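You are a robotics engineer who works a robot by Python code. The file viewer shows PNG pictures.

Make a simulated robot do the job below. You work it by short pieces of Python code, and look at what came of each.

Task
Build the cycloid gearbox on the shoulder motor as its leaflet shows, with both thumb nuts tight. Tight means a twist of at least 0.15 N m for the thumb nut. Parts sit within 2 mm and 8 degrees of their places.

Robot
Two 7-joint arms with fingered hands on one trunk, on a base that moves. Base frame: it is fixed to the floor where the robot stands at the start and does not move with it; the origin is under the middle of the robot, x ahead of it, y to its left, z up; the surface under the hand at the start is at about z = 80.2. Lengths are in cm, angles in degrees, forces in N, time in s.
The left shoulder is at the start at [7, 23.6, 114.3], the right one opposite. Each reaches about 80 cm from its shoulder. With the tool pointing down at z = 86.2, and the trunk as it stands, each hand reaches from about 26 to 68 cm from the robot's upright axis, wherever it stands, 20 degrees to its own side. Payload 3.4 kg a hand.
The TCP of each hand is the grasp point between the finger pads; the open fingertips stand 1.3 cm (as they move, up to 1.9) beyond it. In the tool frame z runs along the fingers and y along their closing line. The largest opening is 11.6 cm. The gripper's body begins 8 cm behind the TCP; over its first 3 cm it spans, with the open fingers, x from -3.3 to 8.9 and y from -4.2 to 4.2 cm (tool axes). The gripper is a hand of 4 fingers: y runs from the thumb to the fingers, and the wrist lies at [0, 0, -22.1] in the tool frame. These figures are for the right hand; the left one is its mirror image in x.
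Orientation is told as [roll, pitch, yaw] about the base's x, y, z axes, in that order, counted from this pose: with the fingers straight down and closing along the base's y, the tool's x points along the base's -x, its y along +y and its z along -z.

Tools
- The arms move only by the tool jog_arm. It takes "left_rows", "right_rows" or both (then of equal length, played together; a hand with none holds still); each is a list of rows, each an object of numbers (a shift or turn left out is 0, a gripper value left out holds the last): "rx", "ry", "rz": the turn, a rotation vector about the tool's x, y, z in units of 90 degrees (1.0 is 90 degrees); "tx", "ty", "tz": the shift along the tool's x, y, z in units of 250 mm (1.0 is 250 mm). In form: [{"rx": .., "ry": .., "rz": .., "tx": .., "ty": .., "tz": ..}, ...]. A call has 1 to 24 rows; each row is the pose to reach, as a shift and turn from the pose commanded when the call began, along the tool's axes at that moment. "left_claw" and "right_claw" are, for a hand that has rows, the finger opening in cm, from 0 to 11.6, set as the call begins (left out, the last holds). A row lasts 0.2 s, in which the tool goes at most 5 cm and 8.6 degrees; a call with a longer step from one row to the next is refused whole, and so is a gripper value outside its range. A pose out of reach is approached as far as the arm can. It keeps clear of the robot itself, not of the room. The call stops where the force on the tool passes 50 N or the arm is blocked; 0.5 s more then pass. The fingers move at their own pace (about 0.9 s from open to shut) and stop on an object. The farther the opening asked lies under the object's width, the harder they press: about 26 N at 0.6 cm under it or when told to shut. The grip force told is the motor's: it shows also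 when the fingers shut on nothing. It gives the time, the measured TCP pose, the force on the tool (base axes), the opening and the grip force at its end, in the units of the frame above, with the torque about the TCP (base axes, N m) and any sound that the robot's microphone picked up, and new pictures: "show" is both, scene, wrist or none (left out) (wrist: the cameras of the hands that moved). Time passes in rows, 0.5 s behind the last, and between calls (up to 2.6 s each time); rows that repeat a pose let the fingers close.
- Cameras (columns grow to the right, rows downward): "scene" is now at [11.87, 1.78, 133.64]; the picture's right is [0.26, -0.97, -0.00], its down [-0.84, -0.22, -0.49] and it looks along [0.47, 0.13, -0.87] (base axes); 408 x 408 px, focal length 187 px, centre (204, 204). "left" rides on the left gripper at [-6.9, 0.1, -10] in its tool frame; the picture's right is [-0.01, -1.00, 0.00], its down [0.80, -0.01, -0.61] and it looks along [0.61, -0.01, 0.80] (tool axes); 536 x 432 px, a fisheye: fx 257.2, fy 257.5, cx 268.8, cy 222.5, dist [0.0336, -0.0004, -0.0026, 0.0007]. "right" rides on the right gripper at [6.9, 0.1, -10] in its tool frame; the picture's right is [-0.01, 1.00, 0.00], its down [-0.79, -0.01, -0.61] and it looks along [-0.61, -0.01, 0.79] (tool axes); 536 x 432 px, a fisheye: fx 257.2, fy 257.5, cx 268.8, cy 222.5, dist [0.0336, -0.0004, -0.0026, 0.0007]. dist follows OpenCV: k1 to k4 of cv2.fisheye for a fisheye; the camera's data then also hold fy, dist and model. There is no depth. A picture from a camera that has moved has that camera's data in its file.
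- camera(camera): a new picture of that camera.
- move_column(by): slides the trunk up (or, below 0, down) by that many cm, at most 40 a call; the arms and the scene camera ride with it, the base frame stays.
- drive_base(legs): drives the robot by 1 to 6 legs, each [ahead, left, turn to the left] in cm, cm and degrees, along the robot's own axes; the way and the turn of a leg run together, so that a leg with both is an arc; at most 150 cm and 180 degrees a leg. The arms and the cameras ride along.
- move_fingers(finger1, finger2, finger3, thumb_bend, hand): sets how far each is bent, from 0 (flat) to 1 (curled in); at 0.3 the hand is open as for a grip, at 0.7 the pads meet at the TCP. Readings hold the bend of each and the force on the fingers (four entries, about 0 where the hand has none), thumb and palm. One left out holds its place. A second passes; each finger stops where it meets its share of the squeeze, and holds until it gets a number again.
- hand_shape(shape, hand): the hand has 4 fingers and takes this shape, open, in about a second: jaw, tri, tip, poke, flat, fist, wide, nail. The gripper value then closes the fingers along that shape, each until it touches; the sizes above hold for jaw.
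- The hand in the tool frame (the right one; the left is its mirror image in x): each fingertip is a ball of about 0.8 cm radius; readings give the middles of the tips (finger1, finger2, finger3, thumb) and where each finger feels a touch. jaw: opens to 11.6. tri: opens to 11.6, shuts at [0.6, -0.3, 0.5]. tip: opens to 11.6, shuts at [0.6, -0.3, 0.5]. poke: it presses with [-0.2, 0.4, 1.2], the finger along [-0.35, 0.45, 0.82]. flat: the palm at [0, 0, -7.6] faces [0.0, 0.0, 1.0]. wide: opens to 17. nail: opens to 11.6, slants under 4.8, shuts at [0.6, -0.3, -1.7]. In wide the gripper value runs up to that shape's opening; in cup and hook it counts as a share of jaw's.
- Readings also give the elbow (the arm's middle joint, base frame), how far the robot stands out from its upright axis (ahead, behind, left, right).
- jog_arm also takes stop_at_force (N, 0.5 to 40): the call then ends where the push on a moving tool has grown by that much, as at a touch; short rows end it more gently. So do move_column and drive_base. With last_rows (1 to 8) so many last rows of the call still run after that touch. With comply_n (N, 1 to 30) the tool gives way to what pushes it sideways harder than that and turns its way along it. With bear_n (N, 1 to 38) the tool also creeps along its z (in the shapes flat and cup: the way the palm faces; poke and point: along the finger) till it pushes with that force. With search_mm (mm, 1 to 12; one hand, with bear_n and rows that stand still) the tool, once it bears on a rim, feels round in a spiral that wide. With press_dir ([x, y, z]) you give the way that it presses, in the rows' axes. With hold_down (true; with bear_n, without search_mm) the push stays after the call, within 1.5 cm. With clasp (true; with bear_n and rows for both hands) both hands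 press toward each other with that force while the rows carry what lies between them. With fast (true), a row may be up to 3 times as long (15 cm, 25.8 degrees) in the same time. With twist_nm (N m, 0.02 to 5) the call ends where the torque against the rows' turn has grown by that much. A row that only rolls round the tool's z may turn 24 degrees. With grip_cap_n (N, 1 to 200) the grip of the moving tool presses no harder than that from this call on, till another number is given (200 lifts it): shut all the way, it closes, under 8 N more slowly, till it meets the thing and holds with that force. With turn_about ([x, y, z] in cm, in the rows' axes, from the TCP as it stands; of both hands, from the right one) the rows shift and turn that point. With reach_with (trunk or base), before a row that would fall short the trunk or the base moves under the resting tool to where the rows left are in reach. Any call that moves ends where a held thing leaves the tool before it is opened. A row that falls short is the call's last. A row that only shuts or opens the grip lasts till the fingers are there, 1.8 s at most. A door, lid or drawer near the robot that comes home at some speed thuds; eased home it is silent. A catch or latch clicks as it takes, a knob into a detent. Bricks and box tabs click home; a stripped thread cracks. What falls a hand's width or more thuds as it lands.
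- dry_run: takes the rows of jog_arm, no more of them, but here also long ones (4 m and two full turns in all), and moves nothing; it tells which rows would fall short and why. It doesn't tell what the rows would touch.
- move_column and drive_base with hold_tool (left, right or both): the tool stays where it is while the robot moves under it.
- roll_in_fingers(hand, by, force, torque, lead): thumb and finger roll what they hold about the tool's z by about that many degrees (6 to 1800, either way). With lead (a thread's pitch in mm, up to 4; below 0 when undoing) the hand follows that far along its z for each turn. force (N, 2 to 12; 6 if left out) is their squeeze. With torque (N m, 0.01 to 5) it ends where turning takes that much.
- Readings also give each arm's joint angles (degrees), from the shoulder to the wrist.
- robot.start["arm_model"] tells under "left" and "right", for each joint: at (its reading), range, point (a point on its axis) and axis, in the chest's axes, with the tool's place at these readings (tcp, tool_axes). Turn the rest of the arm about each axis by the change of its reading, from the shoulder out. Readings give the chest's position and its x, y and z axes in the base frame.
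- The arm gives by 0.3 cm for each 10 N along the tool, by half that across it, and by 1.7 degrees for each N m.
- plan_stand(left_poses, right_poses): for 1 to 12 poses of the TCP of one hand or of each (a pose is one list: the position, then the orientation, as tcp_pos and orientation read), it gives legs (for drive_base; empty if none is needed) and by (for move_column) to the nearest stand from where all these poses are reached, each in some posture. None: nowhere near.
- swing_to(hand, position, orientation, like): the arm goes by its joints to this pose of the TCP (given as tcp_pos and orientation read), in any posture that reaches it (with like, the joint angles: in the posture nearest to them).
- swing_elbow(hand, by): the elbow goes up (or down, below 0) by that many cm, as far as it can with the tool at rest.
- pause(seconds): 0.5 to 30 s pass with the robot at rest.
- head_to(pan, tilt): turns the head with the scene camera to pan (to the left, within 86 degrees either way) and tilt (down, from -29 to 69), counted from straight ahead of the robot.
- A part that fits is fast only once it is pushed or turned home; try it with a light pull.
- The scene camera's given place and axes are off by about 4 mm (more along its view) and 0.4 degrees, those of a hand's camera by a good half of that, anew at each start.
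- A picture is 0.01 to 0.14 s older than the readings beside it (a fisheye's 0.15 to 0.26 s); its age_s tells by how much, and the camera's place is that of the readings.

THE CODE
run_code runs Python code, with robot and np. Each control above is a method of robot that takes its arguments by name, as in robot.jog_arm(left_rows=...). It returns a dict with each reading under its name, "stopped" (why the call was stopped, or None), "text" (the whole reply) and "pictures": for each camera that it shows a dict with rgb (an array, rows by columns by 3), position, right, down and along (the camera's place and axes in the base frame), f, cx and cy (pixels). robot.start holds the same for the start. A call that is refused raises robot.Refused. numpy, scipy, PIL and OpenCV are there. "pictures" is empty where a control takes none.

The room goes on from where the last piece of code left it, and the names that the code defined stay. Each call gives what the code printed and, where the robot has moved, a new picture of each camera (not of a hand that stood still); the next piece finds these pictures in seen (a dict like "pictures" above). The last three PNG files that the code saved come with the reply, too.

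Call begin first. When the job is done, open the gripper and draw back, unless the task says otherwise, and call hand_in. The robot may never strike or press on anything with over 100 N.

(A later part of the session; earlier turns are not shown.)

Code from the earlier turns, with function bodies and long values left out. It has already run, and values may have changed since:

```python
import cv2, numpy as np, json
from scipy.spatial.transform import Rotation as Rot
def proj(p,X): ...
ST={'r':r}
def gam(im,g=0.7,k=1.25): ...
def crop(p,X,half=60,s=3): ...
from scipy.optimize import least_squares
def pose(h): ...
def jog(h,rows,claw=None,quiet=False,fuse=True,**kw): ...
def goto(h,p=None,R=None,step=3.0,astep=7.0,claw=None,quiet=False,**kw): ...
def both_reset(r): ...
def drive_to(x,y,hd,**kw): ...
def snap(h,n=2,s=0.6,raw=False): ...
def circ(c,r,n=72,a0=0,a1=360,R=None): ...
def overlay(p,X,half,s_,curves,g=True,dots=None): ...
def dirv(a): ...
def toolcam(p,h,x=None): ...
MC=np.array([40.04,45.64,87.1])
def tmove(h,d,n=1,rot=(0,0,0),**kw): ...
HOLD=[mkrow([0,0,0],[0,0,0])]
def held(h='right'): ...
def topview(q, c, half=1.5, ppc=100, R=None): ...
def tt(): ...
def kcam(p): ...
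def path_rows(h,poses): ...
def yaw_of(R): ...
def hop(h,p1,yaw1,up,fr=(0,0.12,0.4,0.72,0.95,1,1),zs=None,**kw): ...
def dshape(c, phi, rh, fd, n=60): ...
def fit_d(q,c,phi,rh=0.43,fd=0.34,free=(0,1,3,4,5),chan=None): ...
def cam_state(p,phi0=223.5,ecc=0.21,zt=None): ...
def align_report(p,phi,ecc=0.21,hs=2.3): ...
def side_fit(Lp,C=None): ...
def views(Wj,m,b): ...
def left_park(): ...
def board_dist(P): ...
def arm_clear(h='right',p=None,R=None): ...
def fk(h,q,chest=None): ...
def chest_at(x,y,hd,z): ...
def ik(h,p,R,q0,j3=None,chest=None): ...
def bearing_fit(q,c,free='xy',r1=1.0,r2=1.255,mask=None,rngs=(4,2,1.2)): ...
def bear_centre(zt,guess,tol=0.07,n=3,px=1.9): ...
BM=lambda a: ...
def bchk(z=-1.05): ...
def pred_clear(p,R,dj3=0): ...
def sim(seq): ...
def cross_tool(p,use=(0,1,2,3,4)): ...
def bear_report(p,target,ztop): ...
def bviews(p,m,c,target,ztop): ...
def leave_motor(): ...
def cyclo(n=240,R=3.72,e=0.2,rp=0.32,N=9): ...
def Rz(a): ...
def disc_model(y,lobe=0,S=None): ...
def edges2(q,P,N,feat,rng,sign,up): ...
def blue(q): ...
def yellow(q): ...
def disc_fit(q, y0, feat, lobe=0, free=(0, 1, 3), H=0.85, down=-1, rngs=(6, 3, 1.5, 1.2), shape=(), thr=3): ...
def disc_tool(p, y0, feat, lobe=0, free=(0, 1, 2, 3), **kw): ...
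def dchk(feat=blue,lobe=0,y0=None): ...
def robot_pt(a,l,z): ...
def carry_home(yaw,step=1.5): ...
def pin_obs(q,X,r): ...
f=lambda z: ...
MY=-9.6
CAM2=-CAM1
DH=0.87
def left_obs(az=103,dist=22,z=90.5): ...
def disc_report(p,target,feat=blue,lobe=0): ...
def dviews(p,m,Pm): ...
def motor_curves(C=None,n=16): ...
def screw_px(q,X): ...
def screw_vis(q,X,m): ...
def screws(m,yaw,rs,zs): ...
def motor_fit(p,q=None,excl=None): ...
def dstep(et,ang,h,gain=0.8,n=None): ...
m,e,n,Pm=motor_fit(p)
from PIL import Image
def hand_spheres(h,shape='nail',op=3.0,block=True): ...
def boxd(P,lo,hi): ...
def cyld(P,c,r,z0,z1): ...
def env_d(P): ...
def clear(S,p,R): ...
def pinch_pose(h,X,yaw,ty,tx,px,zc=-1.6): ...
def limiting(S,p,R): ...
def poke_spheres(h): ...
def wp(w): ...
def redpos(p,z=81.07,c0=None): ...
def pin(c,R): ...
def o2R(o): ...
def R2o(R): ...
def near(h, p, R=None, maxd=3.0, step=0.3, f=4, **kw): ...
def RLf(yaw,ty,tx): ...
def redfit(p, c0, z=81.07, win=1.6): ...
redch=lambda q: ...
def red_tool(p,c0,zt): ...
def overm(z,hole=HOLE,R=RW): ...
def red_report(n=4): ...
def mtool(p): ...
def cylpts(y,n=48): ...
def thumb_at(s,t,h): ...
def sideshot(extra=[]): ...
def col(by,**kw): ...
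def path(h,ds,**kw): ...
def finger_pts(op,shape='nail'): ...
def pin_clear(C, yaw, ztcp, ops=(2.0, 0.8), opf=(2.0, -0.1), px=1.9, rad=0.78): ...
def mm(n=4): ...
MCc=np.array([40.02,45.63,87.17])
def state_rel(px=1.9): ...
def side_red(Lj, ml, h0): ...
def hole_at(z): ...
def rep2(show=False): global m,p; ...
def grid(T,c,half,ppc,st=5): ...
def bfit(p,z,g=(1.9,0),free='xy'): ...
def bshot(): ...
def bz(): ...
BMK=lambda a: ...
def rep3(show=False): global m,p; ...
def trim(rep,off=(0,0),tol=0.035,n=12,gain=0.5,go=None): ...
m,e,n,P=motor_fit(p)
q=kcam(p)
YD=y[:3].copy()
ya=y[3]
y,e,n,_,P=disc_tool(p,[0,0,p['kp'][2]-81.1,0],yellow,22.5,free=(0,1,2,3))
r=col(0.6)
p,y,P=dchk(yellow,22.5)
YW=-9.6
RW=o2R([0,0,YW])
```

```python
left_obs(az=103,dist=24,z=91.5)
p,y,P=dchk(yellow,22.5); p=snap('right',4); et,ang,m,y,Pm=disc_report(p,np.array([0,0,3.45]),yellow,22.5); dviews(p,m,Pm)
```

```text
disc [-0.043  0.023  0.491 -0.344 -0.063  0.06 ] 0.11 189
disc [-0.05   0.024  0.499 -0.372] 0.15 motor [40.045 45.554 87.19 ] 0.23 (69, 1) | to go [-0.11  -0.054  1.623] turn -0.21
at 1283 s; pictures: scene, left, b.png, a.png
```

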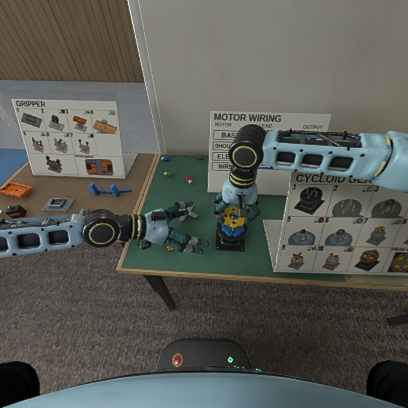

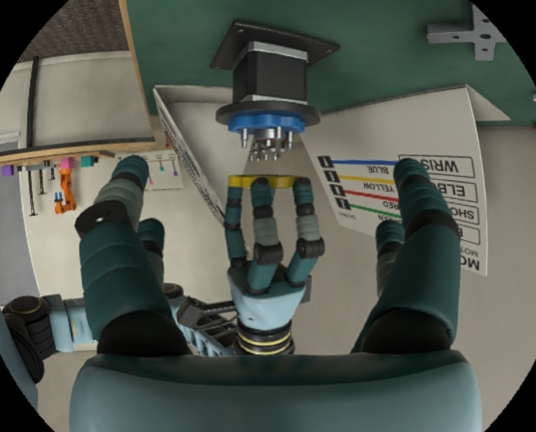

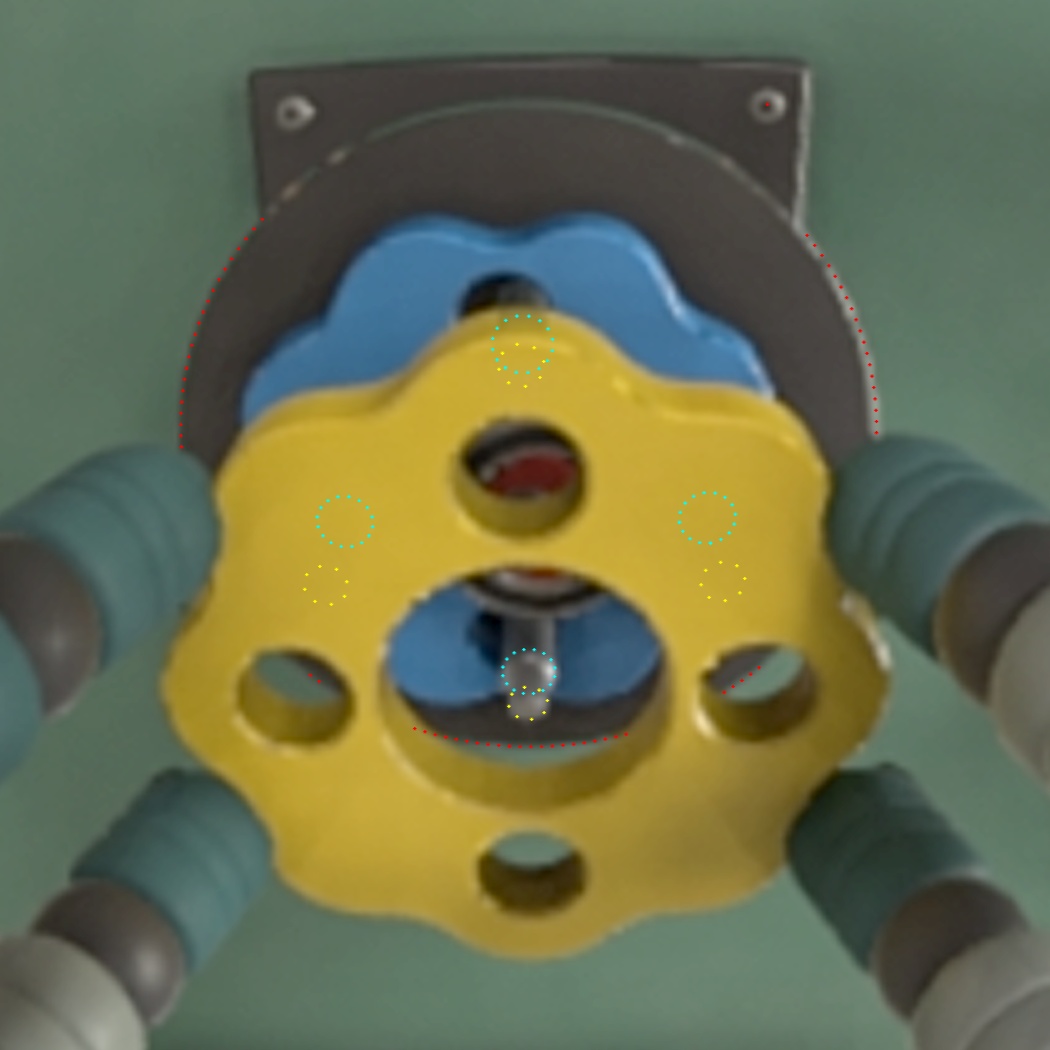

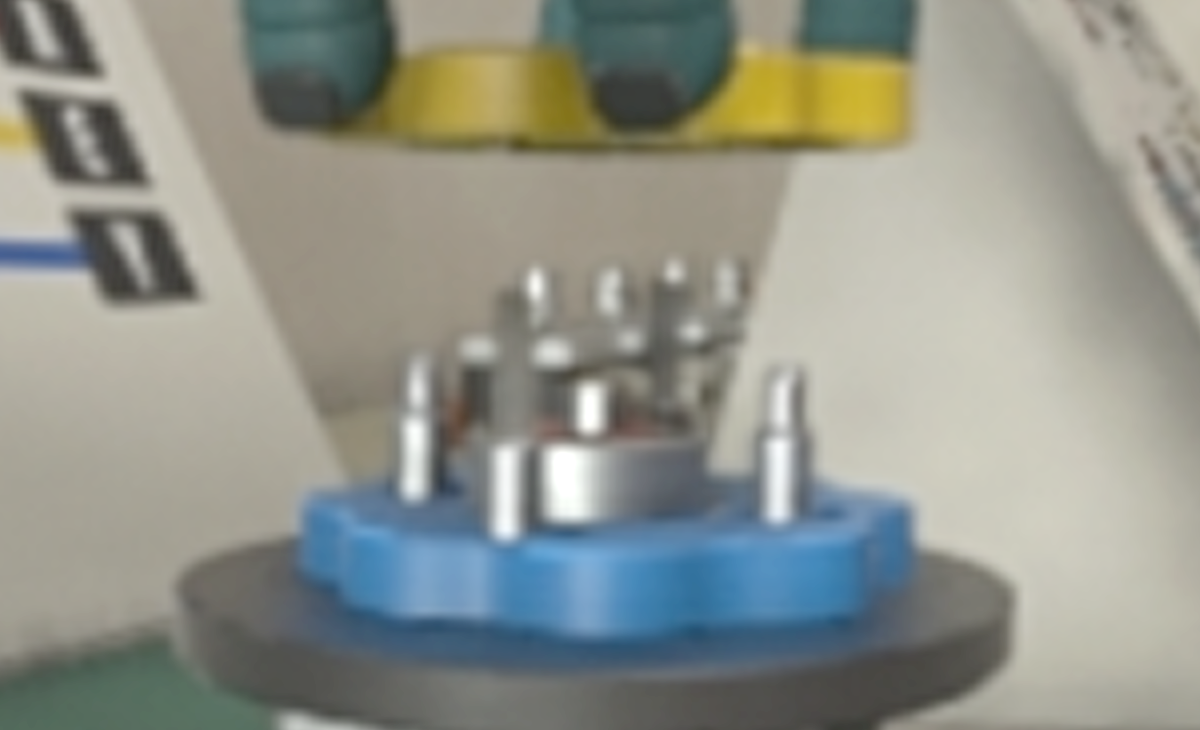

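```python
YT=y[:4].copy(); TG=0.08*dirv(MY+90)
def rep4(tg,h):
    global p,m,Pm,ang
    p=snap('right',4); et,ang,m,y,Pm=disc_report(p,tg+[0,0,h],yellow,22.5); assert np.linalg.norm(m-MCc)<0.5; print('      ',ST['r']['right_finger forces'],ST['r']['right_wrist_force']); return et
et=rep4(TG,3.45); tmove('right',[et[0],et[1],0],quiet=True,fuse=False)
et=rep4(TG,3.45); col(-(et[2]-0.25)); et=rep4(TG,3.45)
if np.hypot(*et[:2])>0.08: tmove('right',[et[0]*.8,et[1]*.8,0],quiet=True,fuse=False); et=rep4(TG,3.45)
if np.hypot(*et[:2])<0.12:
    col(-(et[2]+0.65)); et=rep4(TG,2.8)
dviews(p,m,Pm)
```

```text
disc [-0.051  0.024  0.501 -0.332] 0.1 motor [40.041 45.556 87.203] 0.26 (70, 1) | to go [-0.105  0.026  1.609] turn -0.17
       [3.6, 3.1, 3.1, 0.0, 3.6, 0.0] [0.1, 0.6, 0.1]
disc [-0.052  0.023  0.502 -0.348] 0.11 motor [40.009 45.536 87.259] 0.2 (70, 1) | to go [ 0.03  -0.024  1.551] turn -0.19
       [3.6, 3.1, 3.1, 0.0, 3.5, 0.0] [-0.4, 0.1, -0.1]
disc [-0.05   0.022  0.499 -0.3  ] 0.19 motor [39.987 45.582 86.956] 0.37 (43, 0) | to go [ 0.06  -0.004  0.493] turn -0.07
       [3.6, 3.0, 3.1, 0.0, 3.6, 0.1] [-0.8, 0.2, -0.3]
disc [-0.051  0.02   0.5   -0.292] 0.13 motor [39.972 45.577 87.185] 0.21 (33, 0) | to go [ 0.086  0.    -0.252] turn -0.02
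       [3.7, 3.1, 3.1, 0.0, 3.7, 0.1] [-0.1, -0.4, -0.1]
at 1289 s; pictures: scene, right, left, b.png, a.png
```

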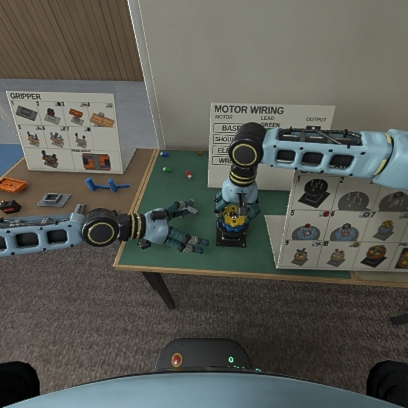

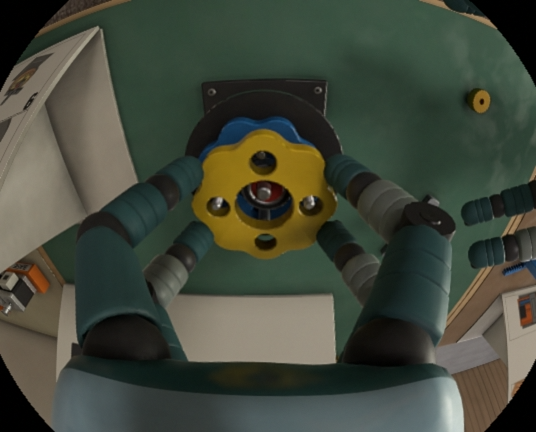

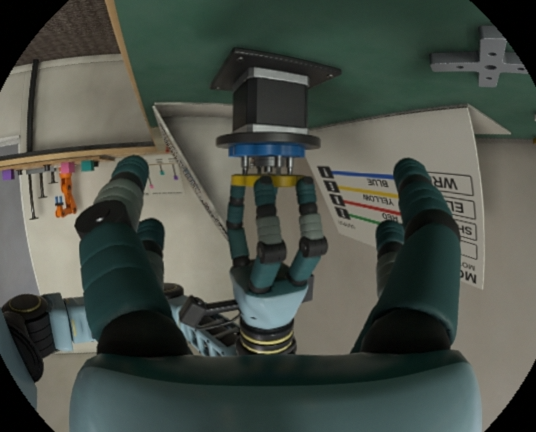

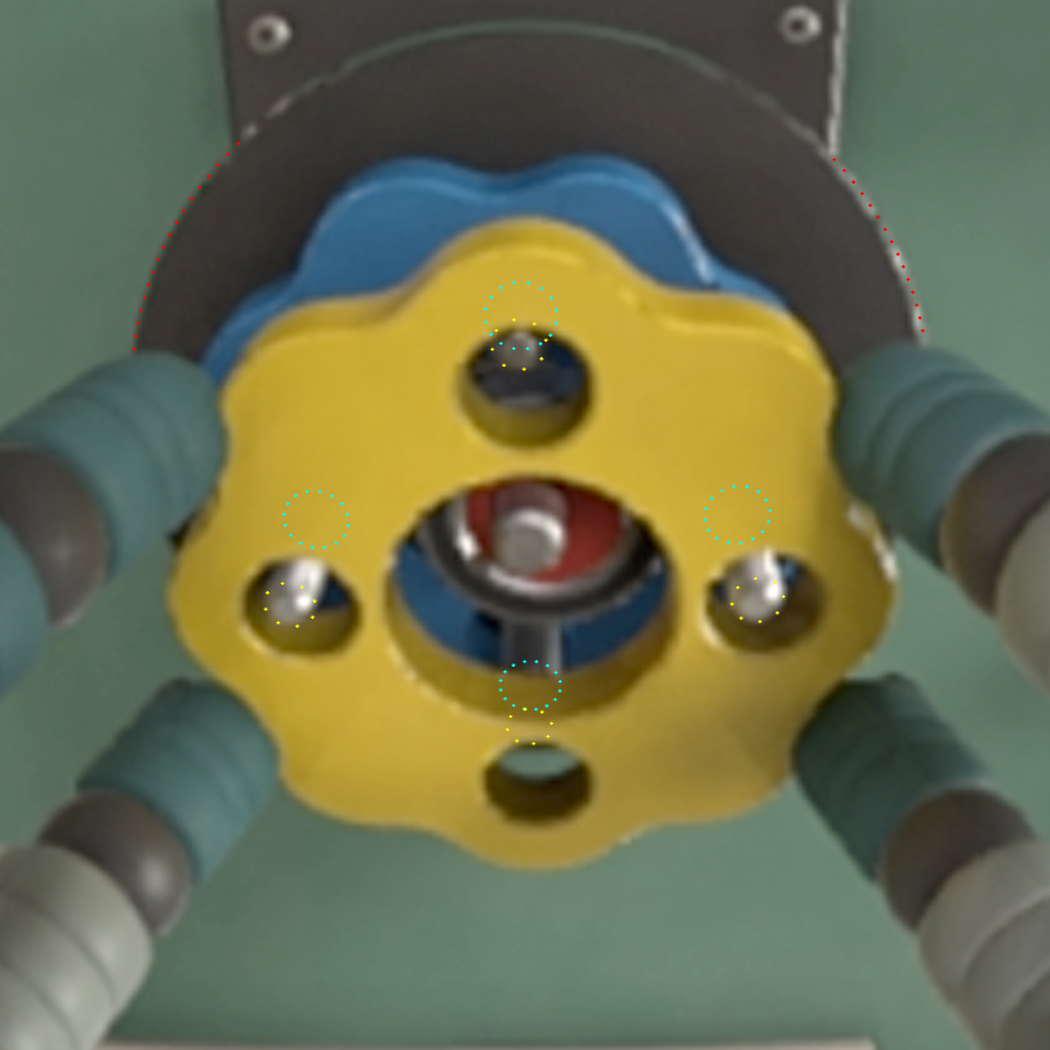

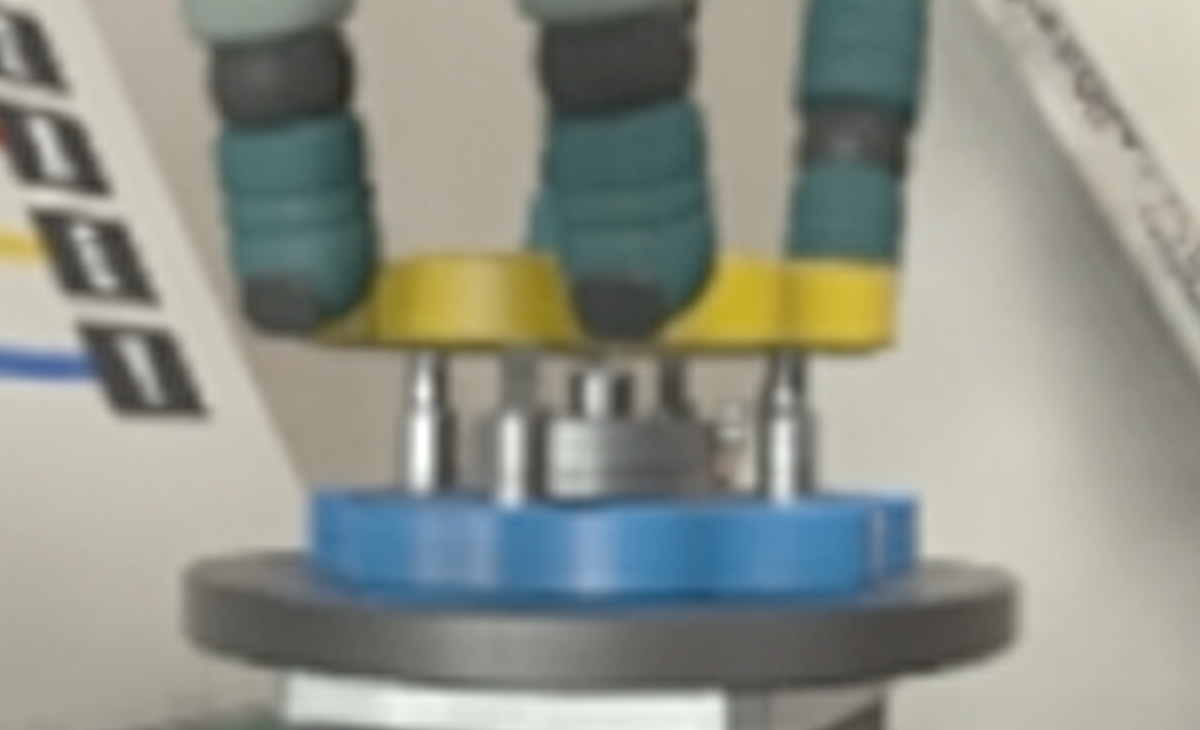

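```python
tmove('right',[0.05,0.06,0],quiet=True,fuse=False); col(-0.5)
def rep5(show=False,zb=None):
    global p,ZB
    p=snap('right',4); qt=toolcam(p,'right'); y,e,n,_,P=disc_tool(p,list(YT[:4]),yellow,22.5,free=(0,1,2,3),rngs=(3,2,1.2),H=DH)
    zb=ZB if zb is None else zb
    yb,e2,k=bearing_fit(qt,[y[0],y[1]+0.03,zb],'xy',1.02,1.27,mask=lambda a:np.cos(np.radians(a))<-0.05,rngs=(3,2,1.2))
    go=yb[:3]-y[:3]-[0,0,DH]; print('disc',y.round(3),'bearing',yb[:3].round(3),round(e2,2),k,'| to go',go,ST['r']['right_finger forces'],ST['r']['right_wrist_force'])
    if show:
        Image.fromarray(overlay(qt,y[:3]+[0.6,0,0.5],75,7,[circ(yb[:3],1.02,36),circ(yb[:3],1.27,36),circ(y[:3]+[0,0,DH],1.42,48)])).save('b.png')
        Lj=snap('left',3); Image.fromarray(gam(crop(Lj,MC+[0,0,2.3],75,8))[::-1,::-1][320:900]).save('a.png')
    return go
ZB=0.5+DH+0.23; go=rep5(True)
```

```text
disc [-0.047  0.02   0.497 -0.344] bearing [-0.057  0.032  1.6  ] 0.29 70 | to go [-0.01   0.011  0.233] [3.7, 3.0, 3.2, 0.0, 3.6, 0.1] [-0.3, -1.1, 0.4]
at 1292 s; pictures: scene, right, left, b.png, a.png
```

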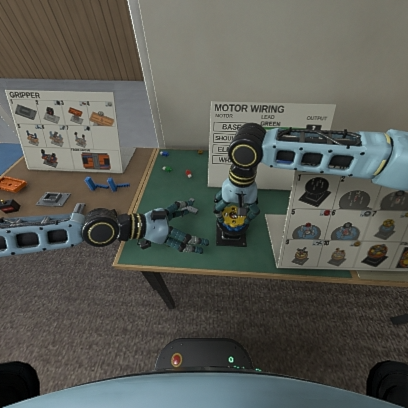

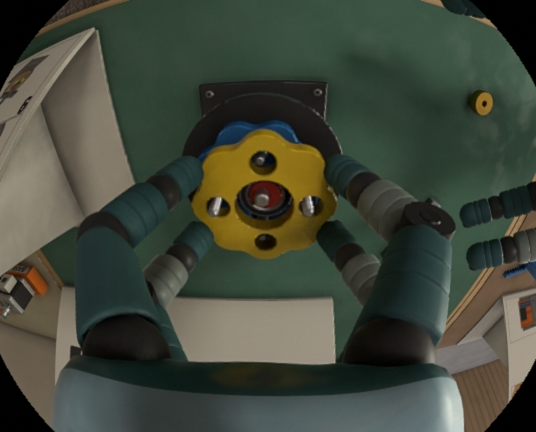

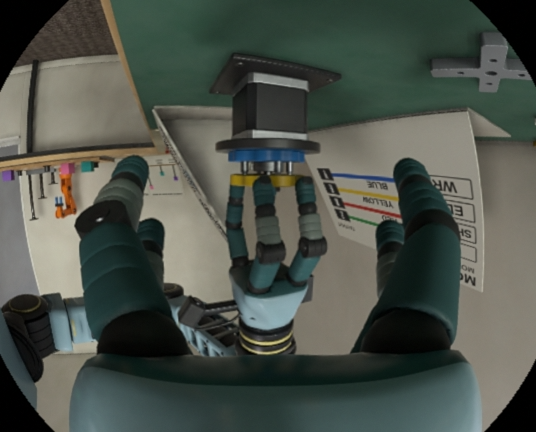

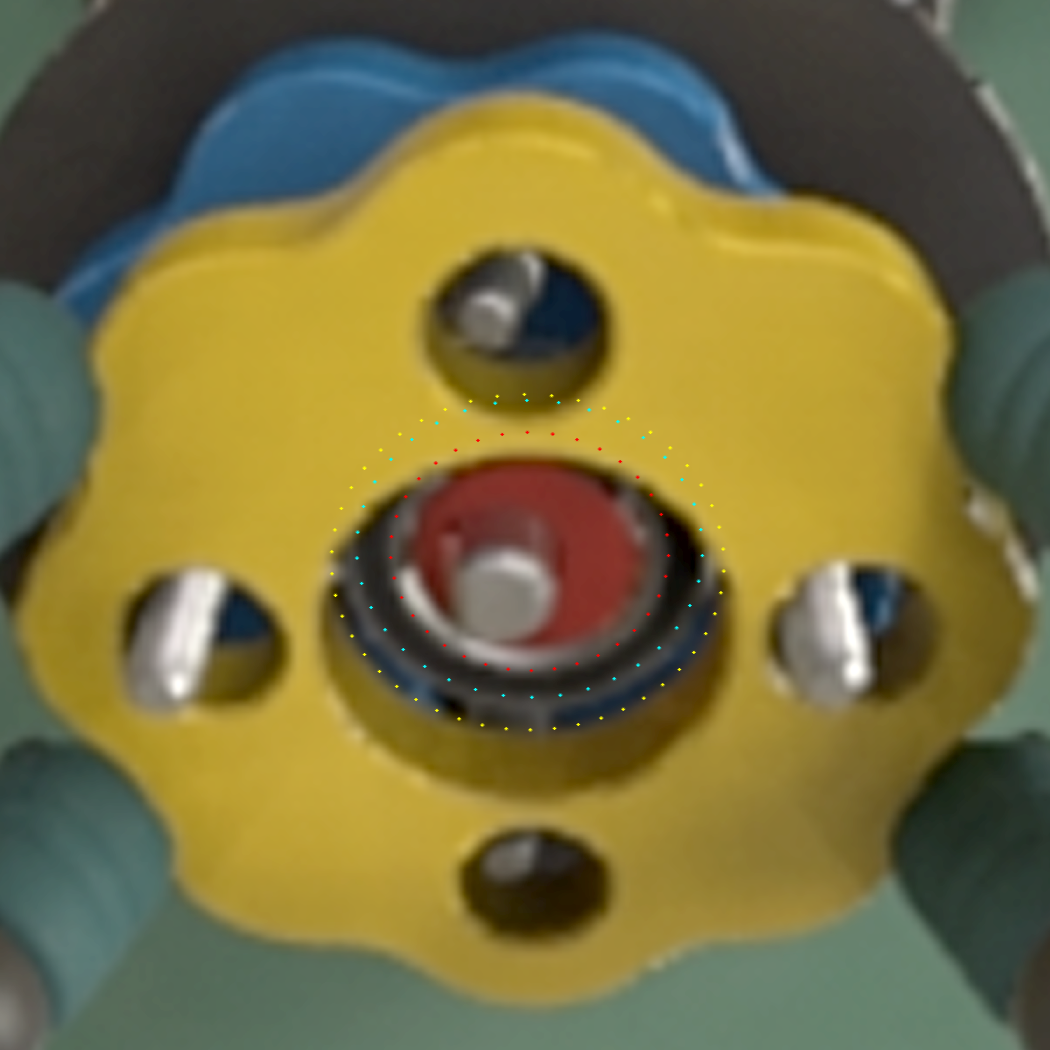

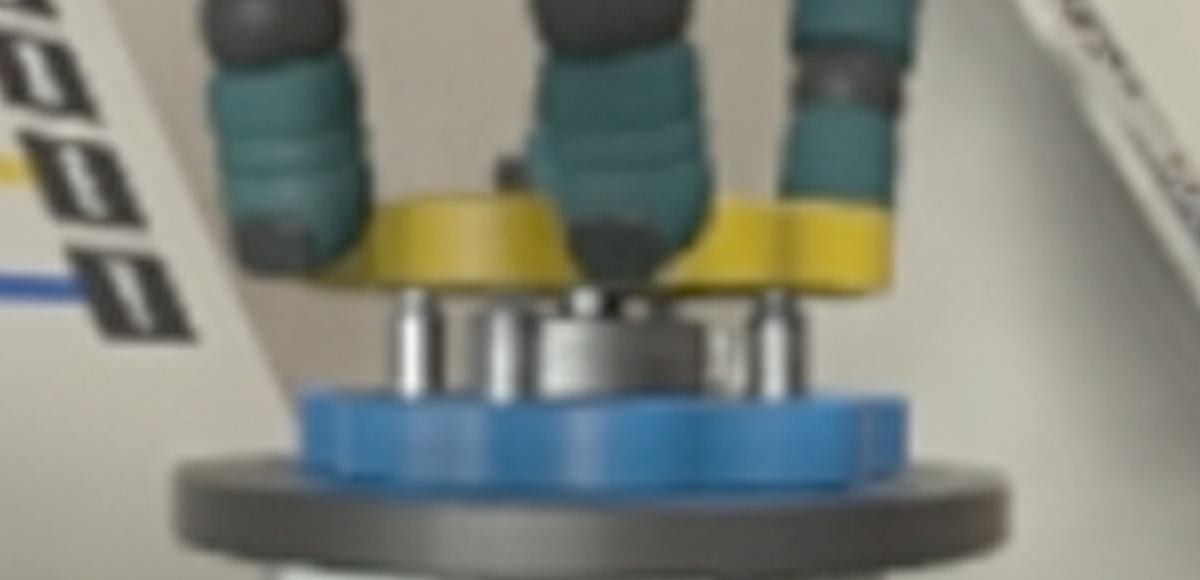

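```python
ZB=0.5+DH+0.3
col(-0.2); ZB-=0.2; go=rep5()
go,ok=trim(rep5,tol=0.04,go=go)
if ok:
    col(-0.3); ZB-=0.3; go=rep5(True)
```

```text
disc [-0.048  0.02   0.498 -0.323] bearing [-0.081  0.021  1.47 ] 0.4 70 | to go [-0.033  0.     0.102] [3.6, 3.0, 3.1, 0.0, 3.6, 0.1] [-0.9, -0.4, -0.1]
disc [-0.046  0.02   0.494 -0.383] bearing [-0.097  0.014  1.17 ] 0.4 70 | to go [-0.051 -0.005 -0.194] [3.6, 3.2, 3.1, 0.0, 3.6, 0.0] [-0.1, 0.5, -1.1]
at 1295 s; pictures: scene, right, left, b.png, a.png
```

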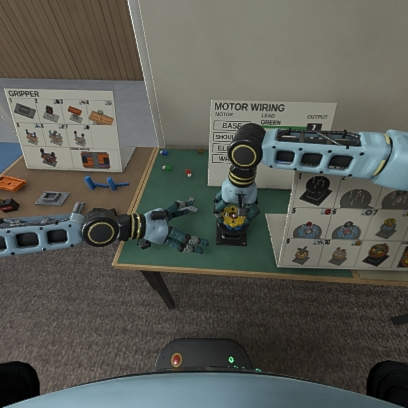

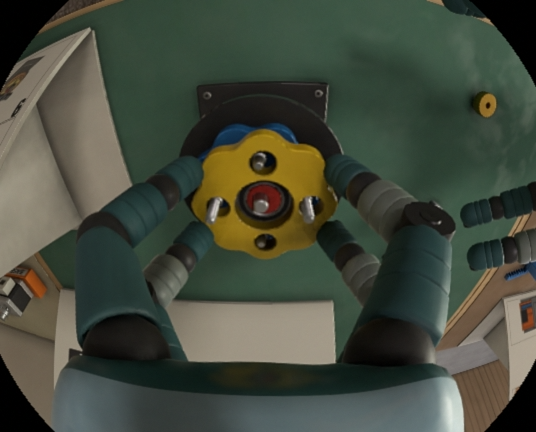

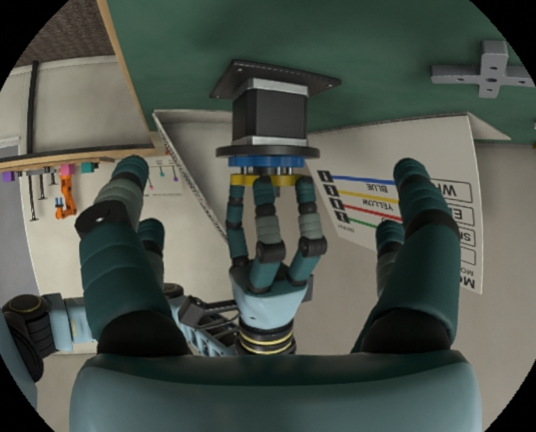

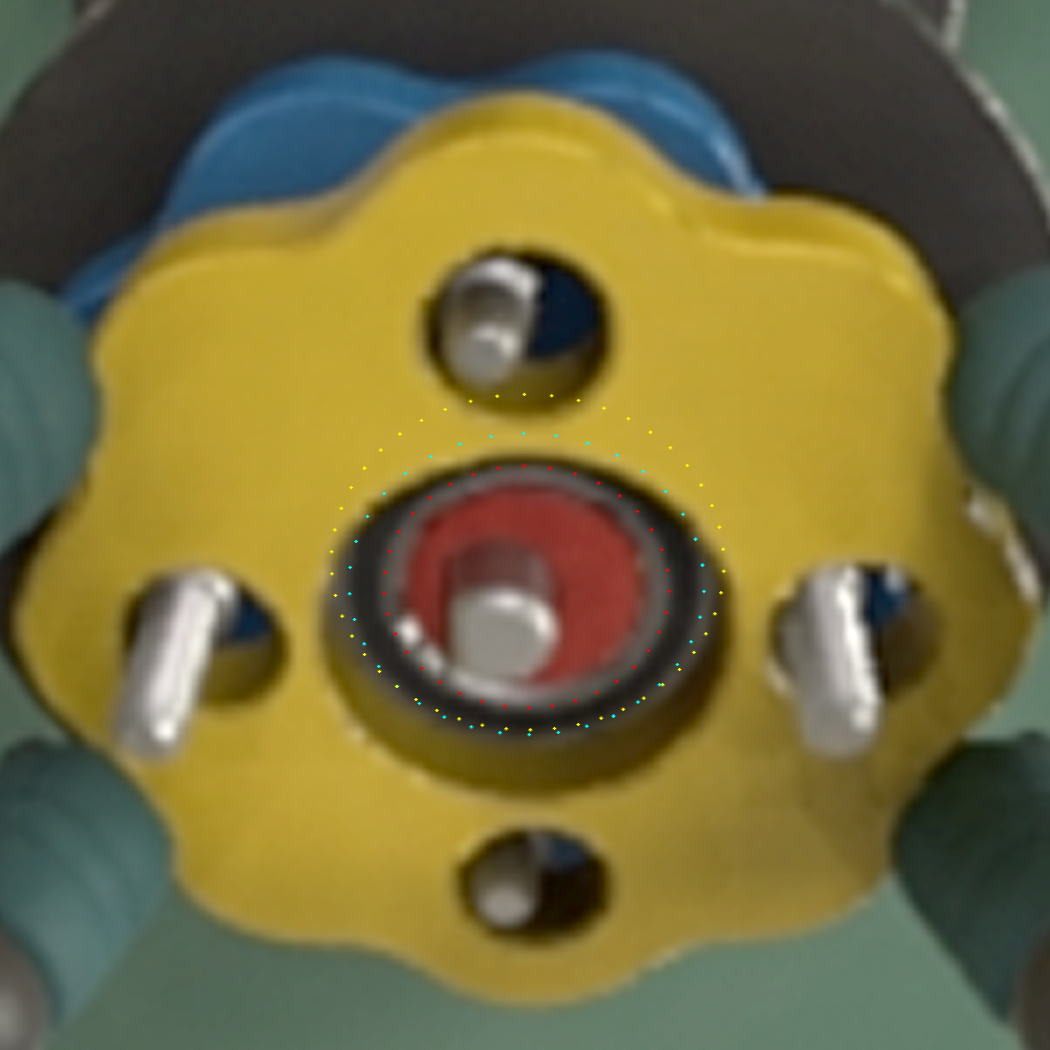

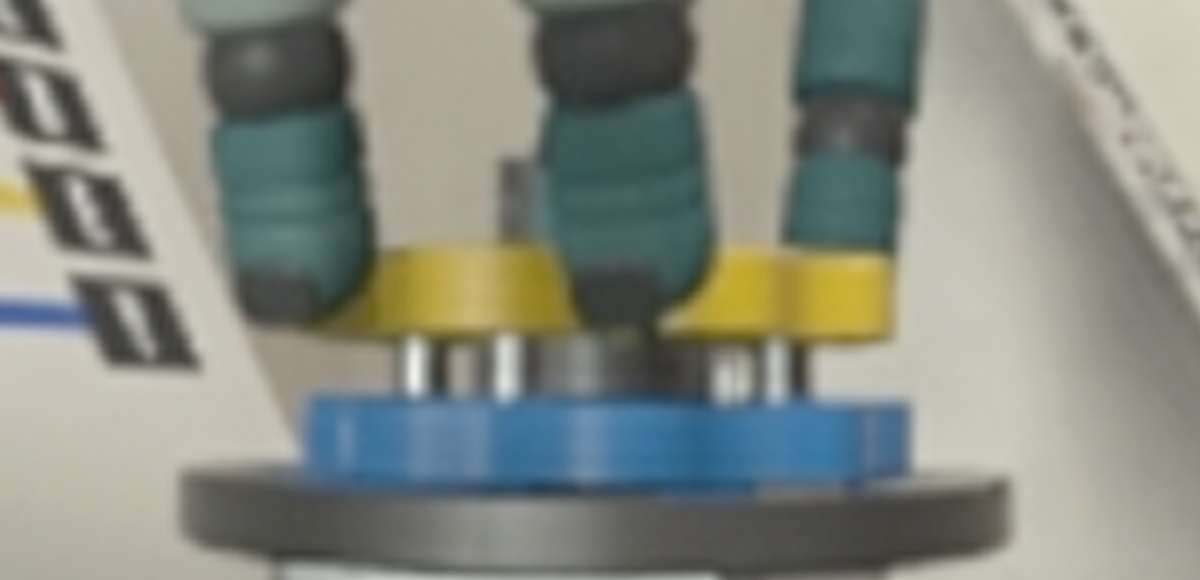

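```python
for by in(0.3,0.33):
    r=col(-by); ZB-=by; go=rep5()
    if r['right_wrist_force'][2]>3: break
r=jog('right',HOLD*8,claw=7.6); print(r['right_finger forces'])
r=col(2.0); r=col(116-r['chest position'][2])
p=snap('right',4); m,e,n,P=motor_fit(p); q=kcam(p); print(m,e,n)
y,e,n,_,P=disc_fit(q,np.r_[m+CAM2+[0,0,1.8],MY],yellow,22.5,free=(0,1,2,3),rngs=(3,2,1.2)); print(y[:3]-m,y[3],e,n)
Lj=snap('left',3); Image.fromarray(gam(crop(Lj,MC+[0,0,2.3],75,8))[::-1,::-1][320:950]).save('a.png')
Image.fromarray(overlay(q,m+[0,0,1.5],90,5,[P])).save('b.png')
```

```text
disc [-0.045  0.022  0.495 -0.362] bearing [-0.059  0.044  0.87 ] 0.5 70 | to go [-0.014  0.023 -0.495] [3.6, 3.1, 3.1, 0.0, 3.6, 0.0] [-0.2, 0.1, 0.3]
disc [-0.042  0.02   0.493 -0.315] bearing [-0.056  0.041  0.54 ] 0.5 70 | to go [-0.014  0.02  -0.823] [3.5, 3.1, 3.1, 0.1, 3.6, 0.0] [0.1, 0.5, 0.0]
t=1300.3 stop=None pos=[40.07, 45.77, 89.61] ori=[-0.1, 0.1, -10.0] F=[-0.1, 0.2, 0.2] T=[0.0, 0.0, 0.0] w=7.58 gf=0.1
    right_mean force : [-0.02, 0.01, -0.05]
    stops so far : 1, the hardest at 51 N
[0.0, 0.1, 0.0, 0.0, 0.0, 0.0]
[39.985 45.547 87.177] 0.1714521061678183 (91, 0)
[-0.007  0.176  1.898] -9.499166657888846 0.1958593597877304 196
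at 1304 s; pictures: scene, right, left, a.png, b.png
```

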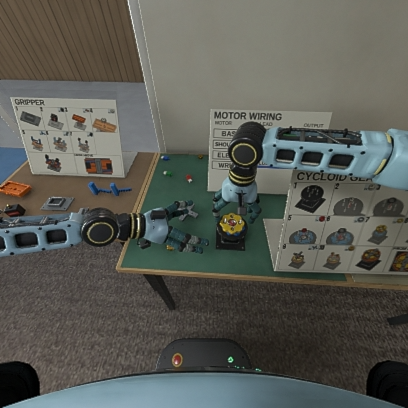

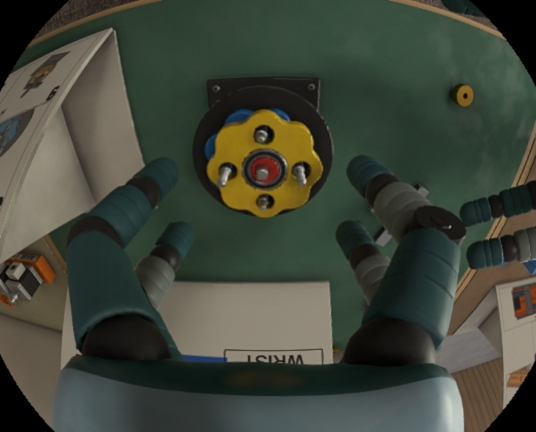

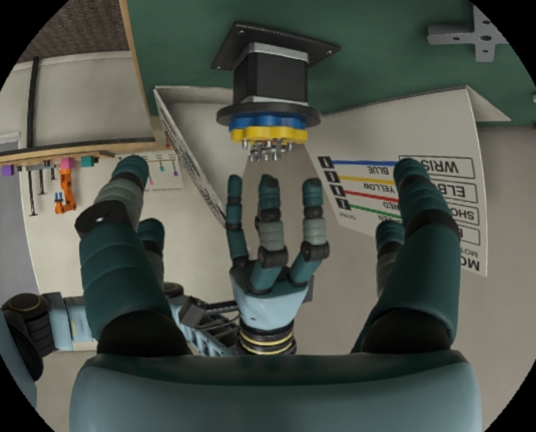

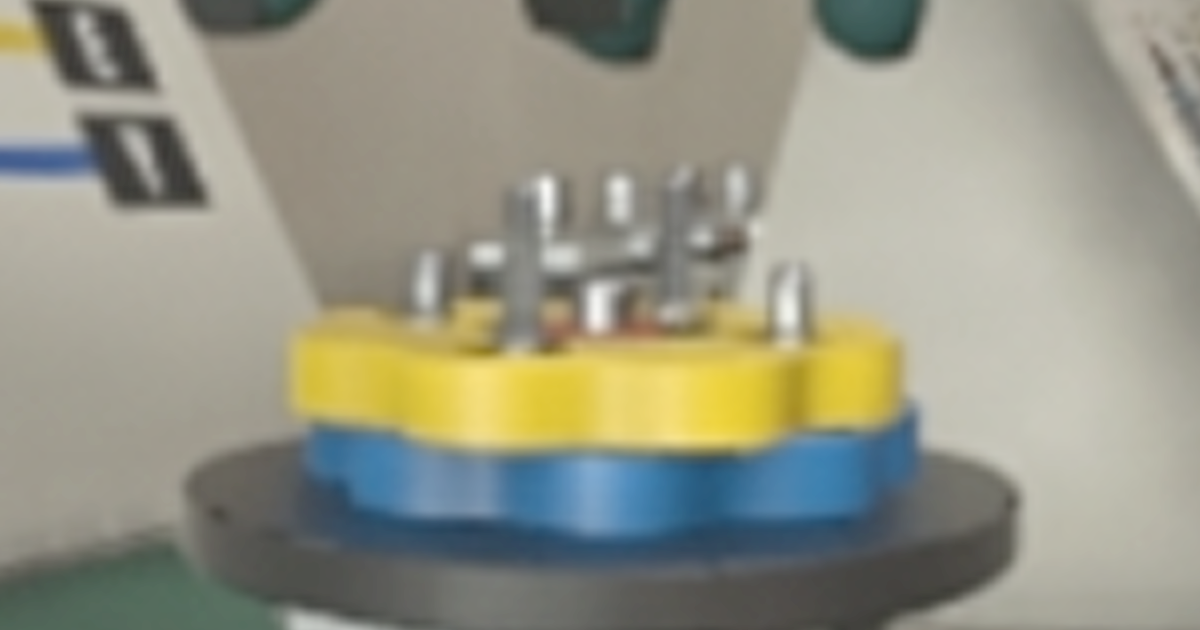

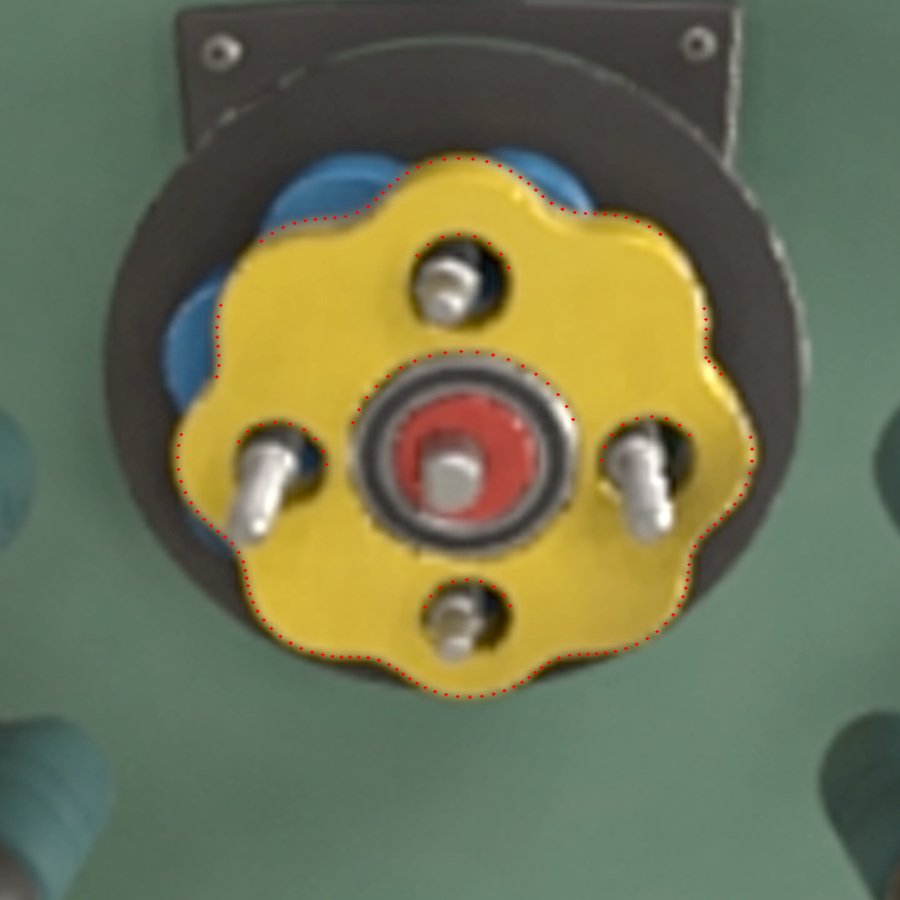

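```python
leave_motor()
r=both_reset(robot.move_column(by=120-ST['r']['chest position'][2]))
goto('right',[44,42,119],[0,0,-10],quiet=True,claw=10)
drive_to(-3,-5,-7.5); drive_to(9,-9,-7.5); arm_clear('right'); arm_clear('left')
RG=np.array([59.9,-27.1,81.95])
goto('right',RG+[3,0,18],[0,0,-5],quiet=True)
goto('right',RG+[3,0,8],[0,0,-5],step=2,quiet=True); arm_clear('right')
p=snap('right',4); q=kcam(p); RP1=q; print(ST['r']['right_joint angles'],q['position'])
Image.fromarray(grid(gam(topview(q,RG,6,80)),RG,6,80,st=2)).save('a.png')
```

```text
base [-3.38, -6.47, -7.5] None
base [8.88, -8.95, -8.1] None
   elbow [ 33.93 -46.06 131.36] forearm axis {'gear': 41.6, 'wiring': 50.5} hand axis {'gear': 34.9, 'wiring': 42.5} hand surface {'gear': 27.7, 'wiring': 33.7}
   elbow [ 24.01  40.6  120.96] forearm axis {'gear': 20.9, 'wiring': 35.0} hand axis {'gear': 24.7, 'wiring': 27.8} hand surface {'gear': 17.5, 'wiring': 19.4}
   elbow [ 38.01 -43.96 118.48] forearm axis {'gear': 30.9, 'wiring': 35.1} hand axis {'gear': 32.3, 'wiring': 34.7} hand surface {'gear': 24.7, 'wiring': 27.7}
[88.8, 20.9, -103.4, 68.4, 94.0, -76.4, -45.6] [ 56.2   -26.349  99.605]
at 1323 s; pictures: scene, right, left, a.png
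```

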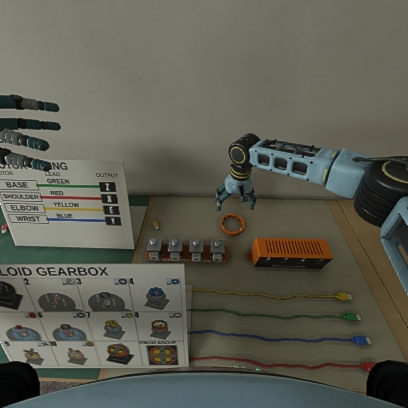

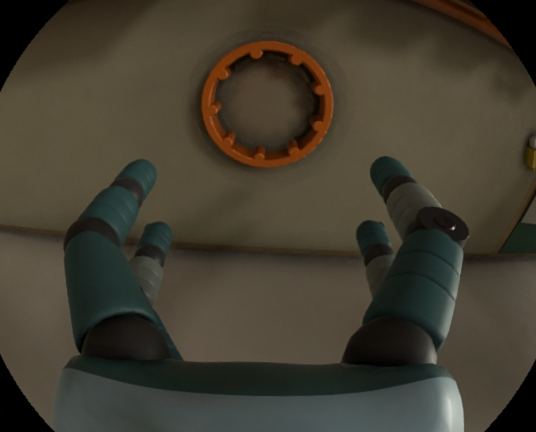

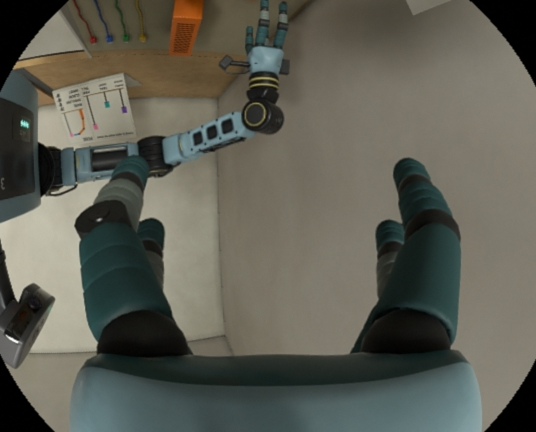

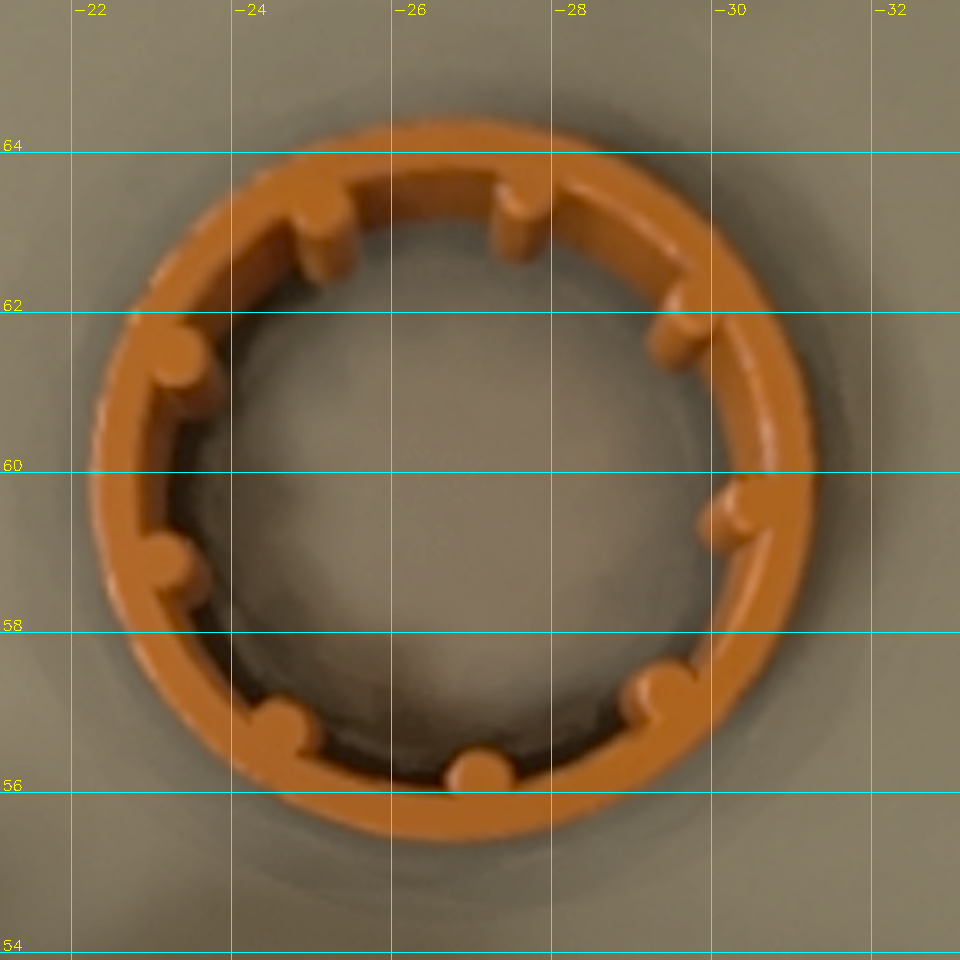

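```python
RSH=dict(Ro=4.48,Ri=3.95,Rp=3.73,rp=0.38,H=1.8)
def orange(q): a=q['rgb'].astype(float); return a[...,0]-0.5*(a[...,1]+a[...,2])
def ring_model(y,S):
    c=circ([0,0,0],1,90); Ps=[c*S['Ro']]; Ns=[c]; K=[np.zeros(90)]
    for i in range(9):
        n=np.array([dirv(40*i+180+a_) for a_ in np.linspace(-85,85,13)]); Ps.append(S['Rp']*dirv(40*i)+S['rp']*n); Ns.append(n); K.append(np.ones(13))
        n=np.array([dirv(40*i+a_) for a_ in np.linspace(11,29,5)]); Ps.append(S['Ri']*n); Ns.append(-n); K.append(np.ones(5)*2)
    R=Rz(y[3]) if len(y)<6 else Rot.from_rotvec(np.radians([y[4],y[5],0])).as_matrix()@Rz(y[3])
    return np.vstack(Ps)@R.T+y[:3],np.vstack(Ns)@R.T,np.concatenate(K),R
def ring_fit(q,y0,free=(0,1,2,3),down=-1,rngs=(4,2,1.2),shape=(),thr=3,feat=orange,mask=None,inner_bottom=True):
    y=np.array(y0,float); free=list(free); S=dict(RSH); g=feat(q); shape=list(shape)
    for rng in rngs:
        P,N,K,R=ring_model(y,S); v=q['position']-P; v/=np.linalg.norm(v,axis=1)[:,None]; face=(N*v).sum(1)
        bot=(face>0)[:,None]*np.array([0,0,down*1.]); use=(face<-0.04)|((face>0.08)&((K==0)|(inner_bottom&(K==1)&(face>0.2))))
        if mask is not None: use&=mask(P,K,face)
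        e,n,st=edges2(q,P+bot*S['H'],N,g,rng,-1,0); ok=use&(st>thr)
        def f(z):
            w=y.copy(); w[free]=z[:len(free)]; S2=dict(S); S2.update(zip(shape,z[len(free):])); P,_,_,R=ring_model(w,S2); return ((proj(q,P+bot@R.T*S2['H'])-e)*n).sum(1)[ok]
        s=least_squares(f,np.r_[y[free],[S[k] for k in shape]],loss='cauchy',f_scale=0.4); y[free]=s.x[:len(free)]; S.update(zip(shape,s.x[len(free):]))
    P,_,_,R=ring_model(y,S); return y,np.median(np.abs(s.fun)),ok.sum(),S,(P+bot@R.T*S['H'])[ok]
y,e,n,S_r,P=ring_fit(q,[59.9,-26.77,82.0,-94.9],free=(0,1,3),shape=('Ro','Ri','Rp','rp','H')); print(y,e,n,S_r)
RG=y[:3].copy(); ra=y[3]; yw=ra+90
goto('right',[RG[0],RG[1],87],[0,0,yw],step=1.5,quiet=True)
near('right',[RG[0],RG[1],83.2],o2R([0,0,yw]),maxd=4.5,step=0.6,f=0)
p=snap('right',4); qt=toolcam(p,'right'); y,e,n,S_r,P=ring_fit(qt,[0,0,p['kp'][2]-82.0,270],free=(0,1,3),down=1,shape=('Ro','Ri','Rp','rp','H')); print(y,e,n,S_r,p['kp'])
Image.fromarray(overlay(qt,y[:3]+[1,0,0],130,4,[P])).save('a.png')
```

```text
[ 59.889 -26.758  82.    -94.314] 0.10675539110333185 152 {'Ro': np.float64(4.495258090864161), 'Ri': np.float64(4895.563974195018), 'Rp': np.float64(3.780519211122103), 'rp': np.float64(0.3772924027786946), 'H': np.float64(1.595924691036099)}
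[  0.053  -0.112   1.176 269.997] 0.10608051243241436 187 {'Ro': np.float64(4.423091692120776), 'Ri': np.float64(3.828479052602217), 'Rp': np.float64(3.7424237340540993), 'rp': np.float64(0.3883112173897252), 'H': np.float64(1.6154305243691152)} [ 59.902 -26.753  83.176]
at 1327 s; pictures: scene, right, a.png
```

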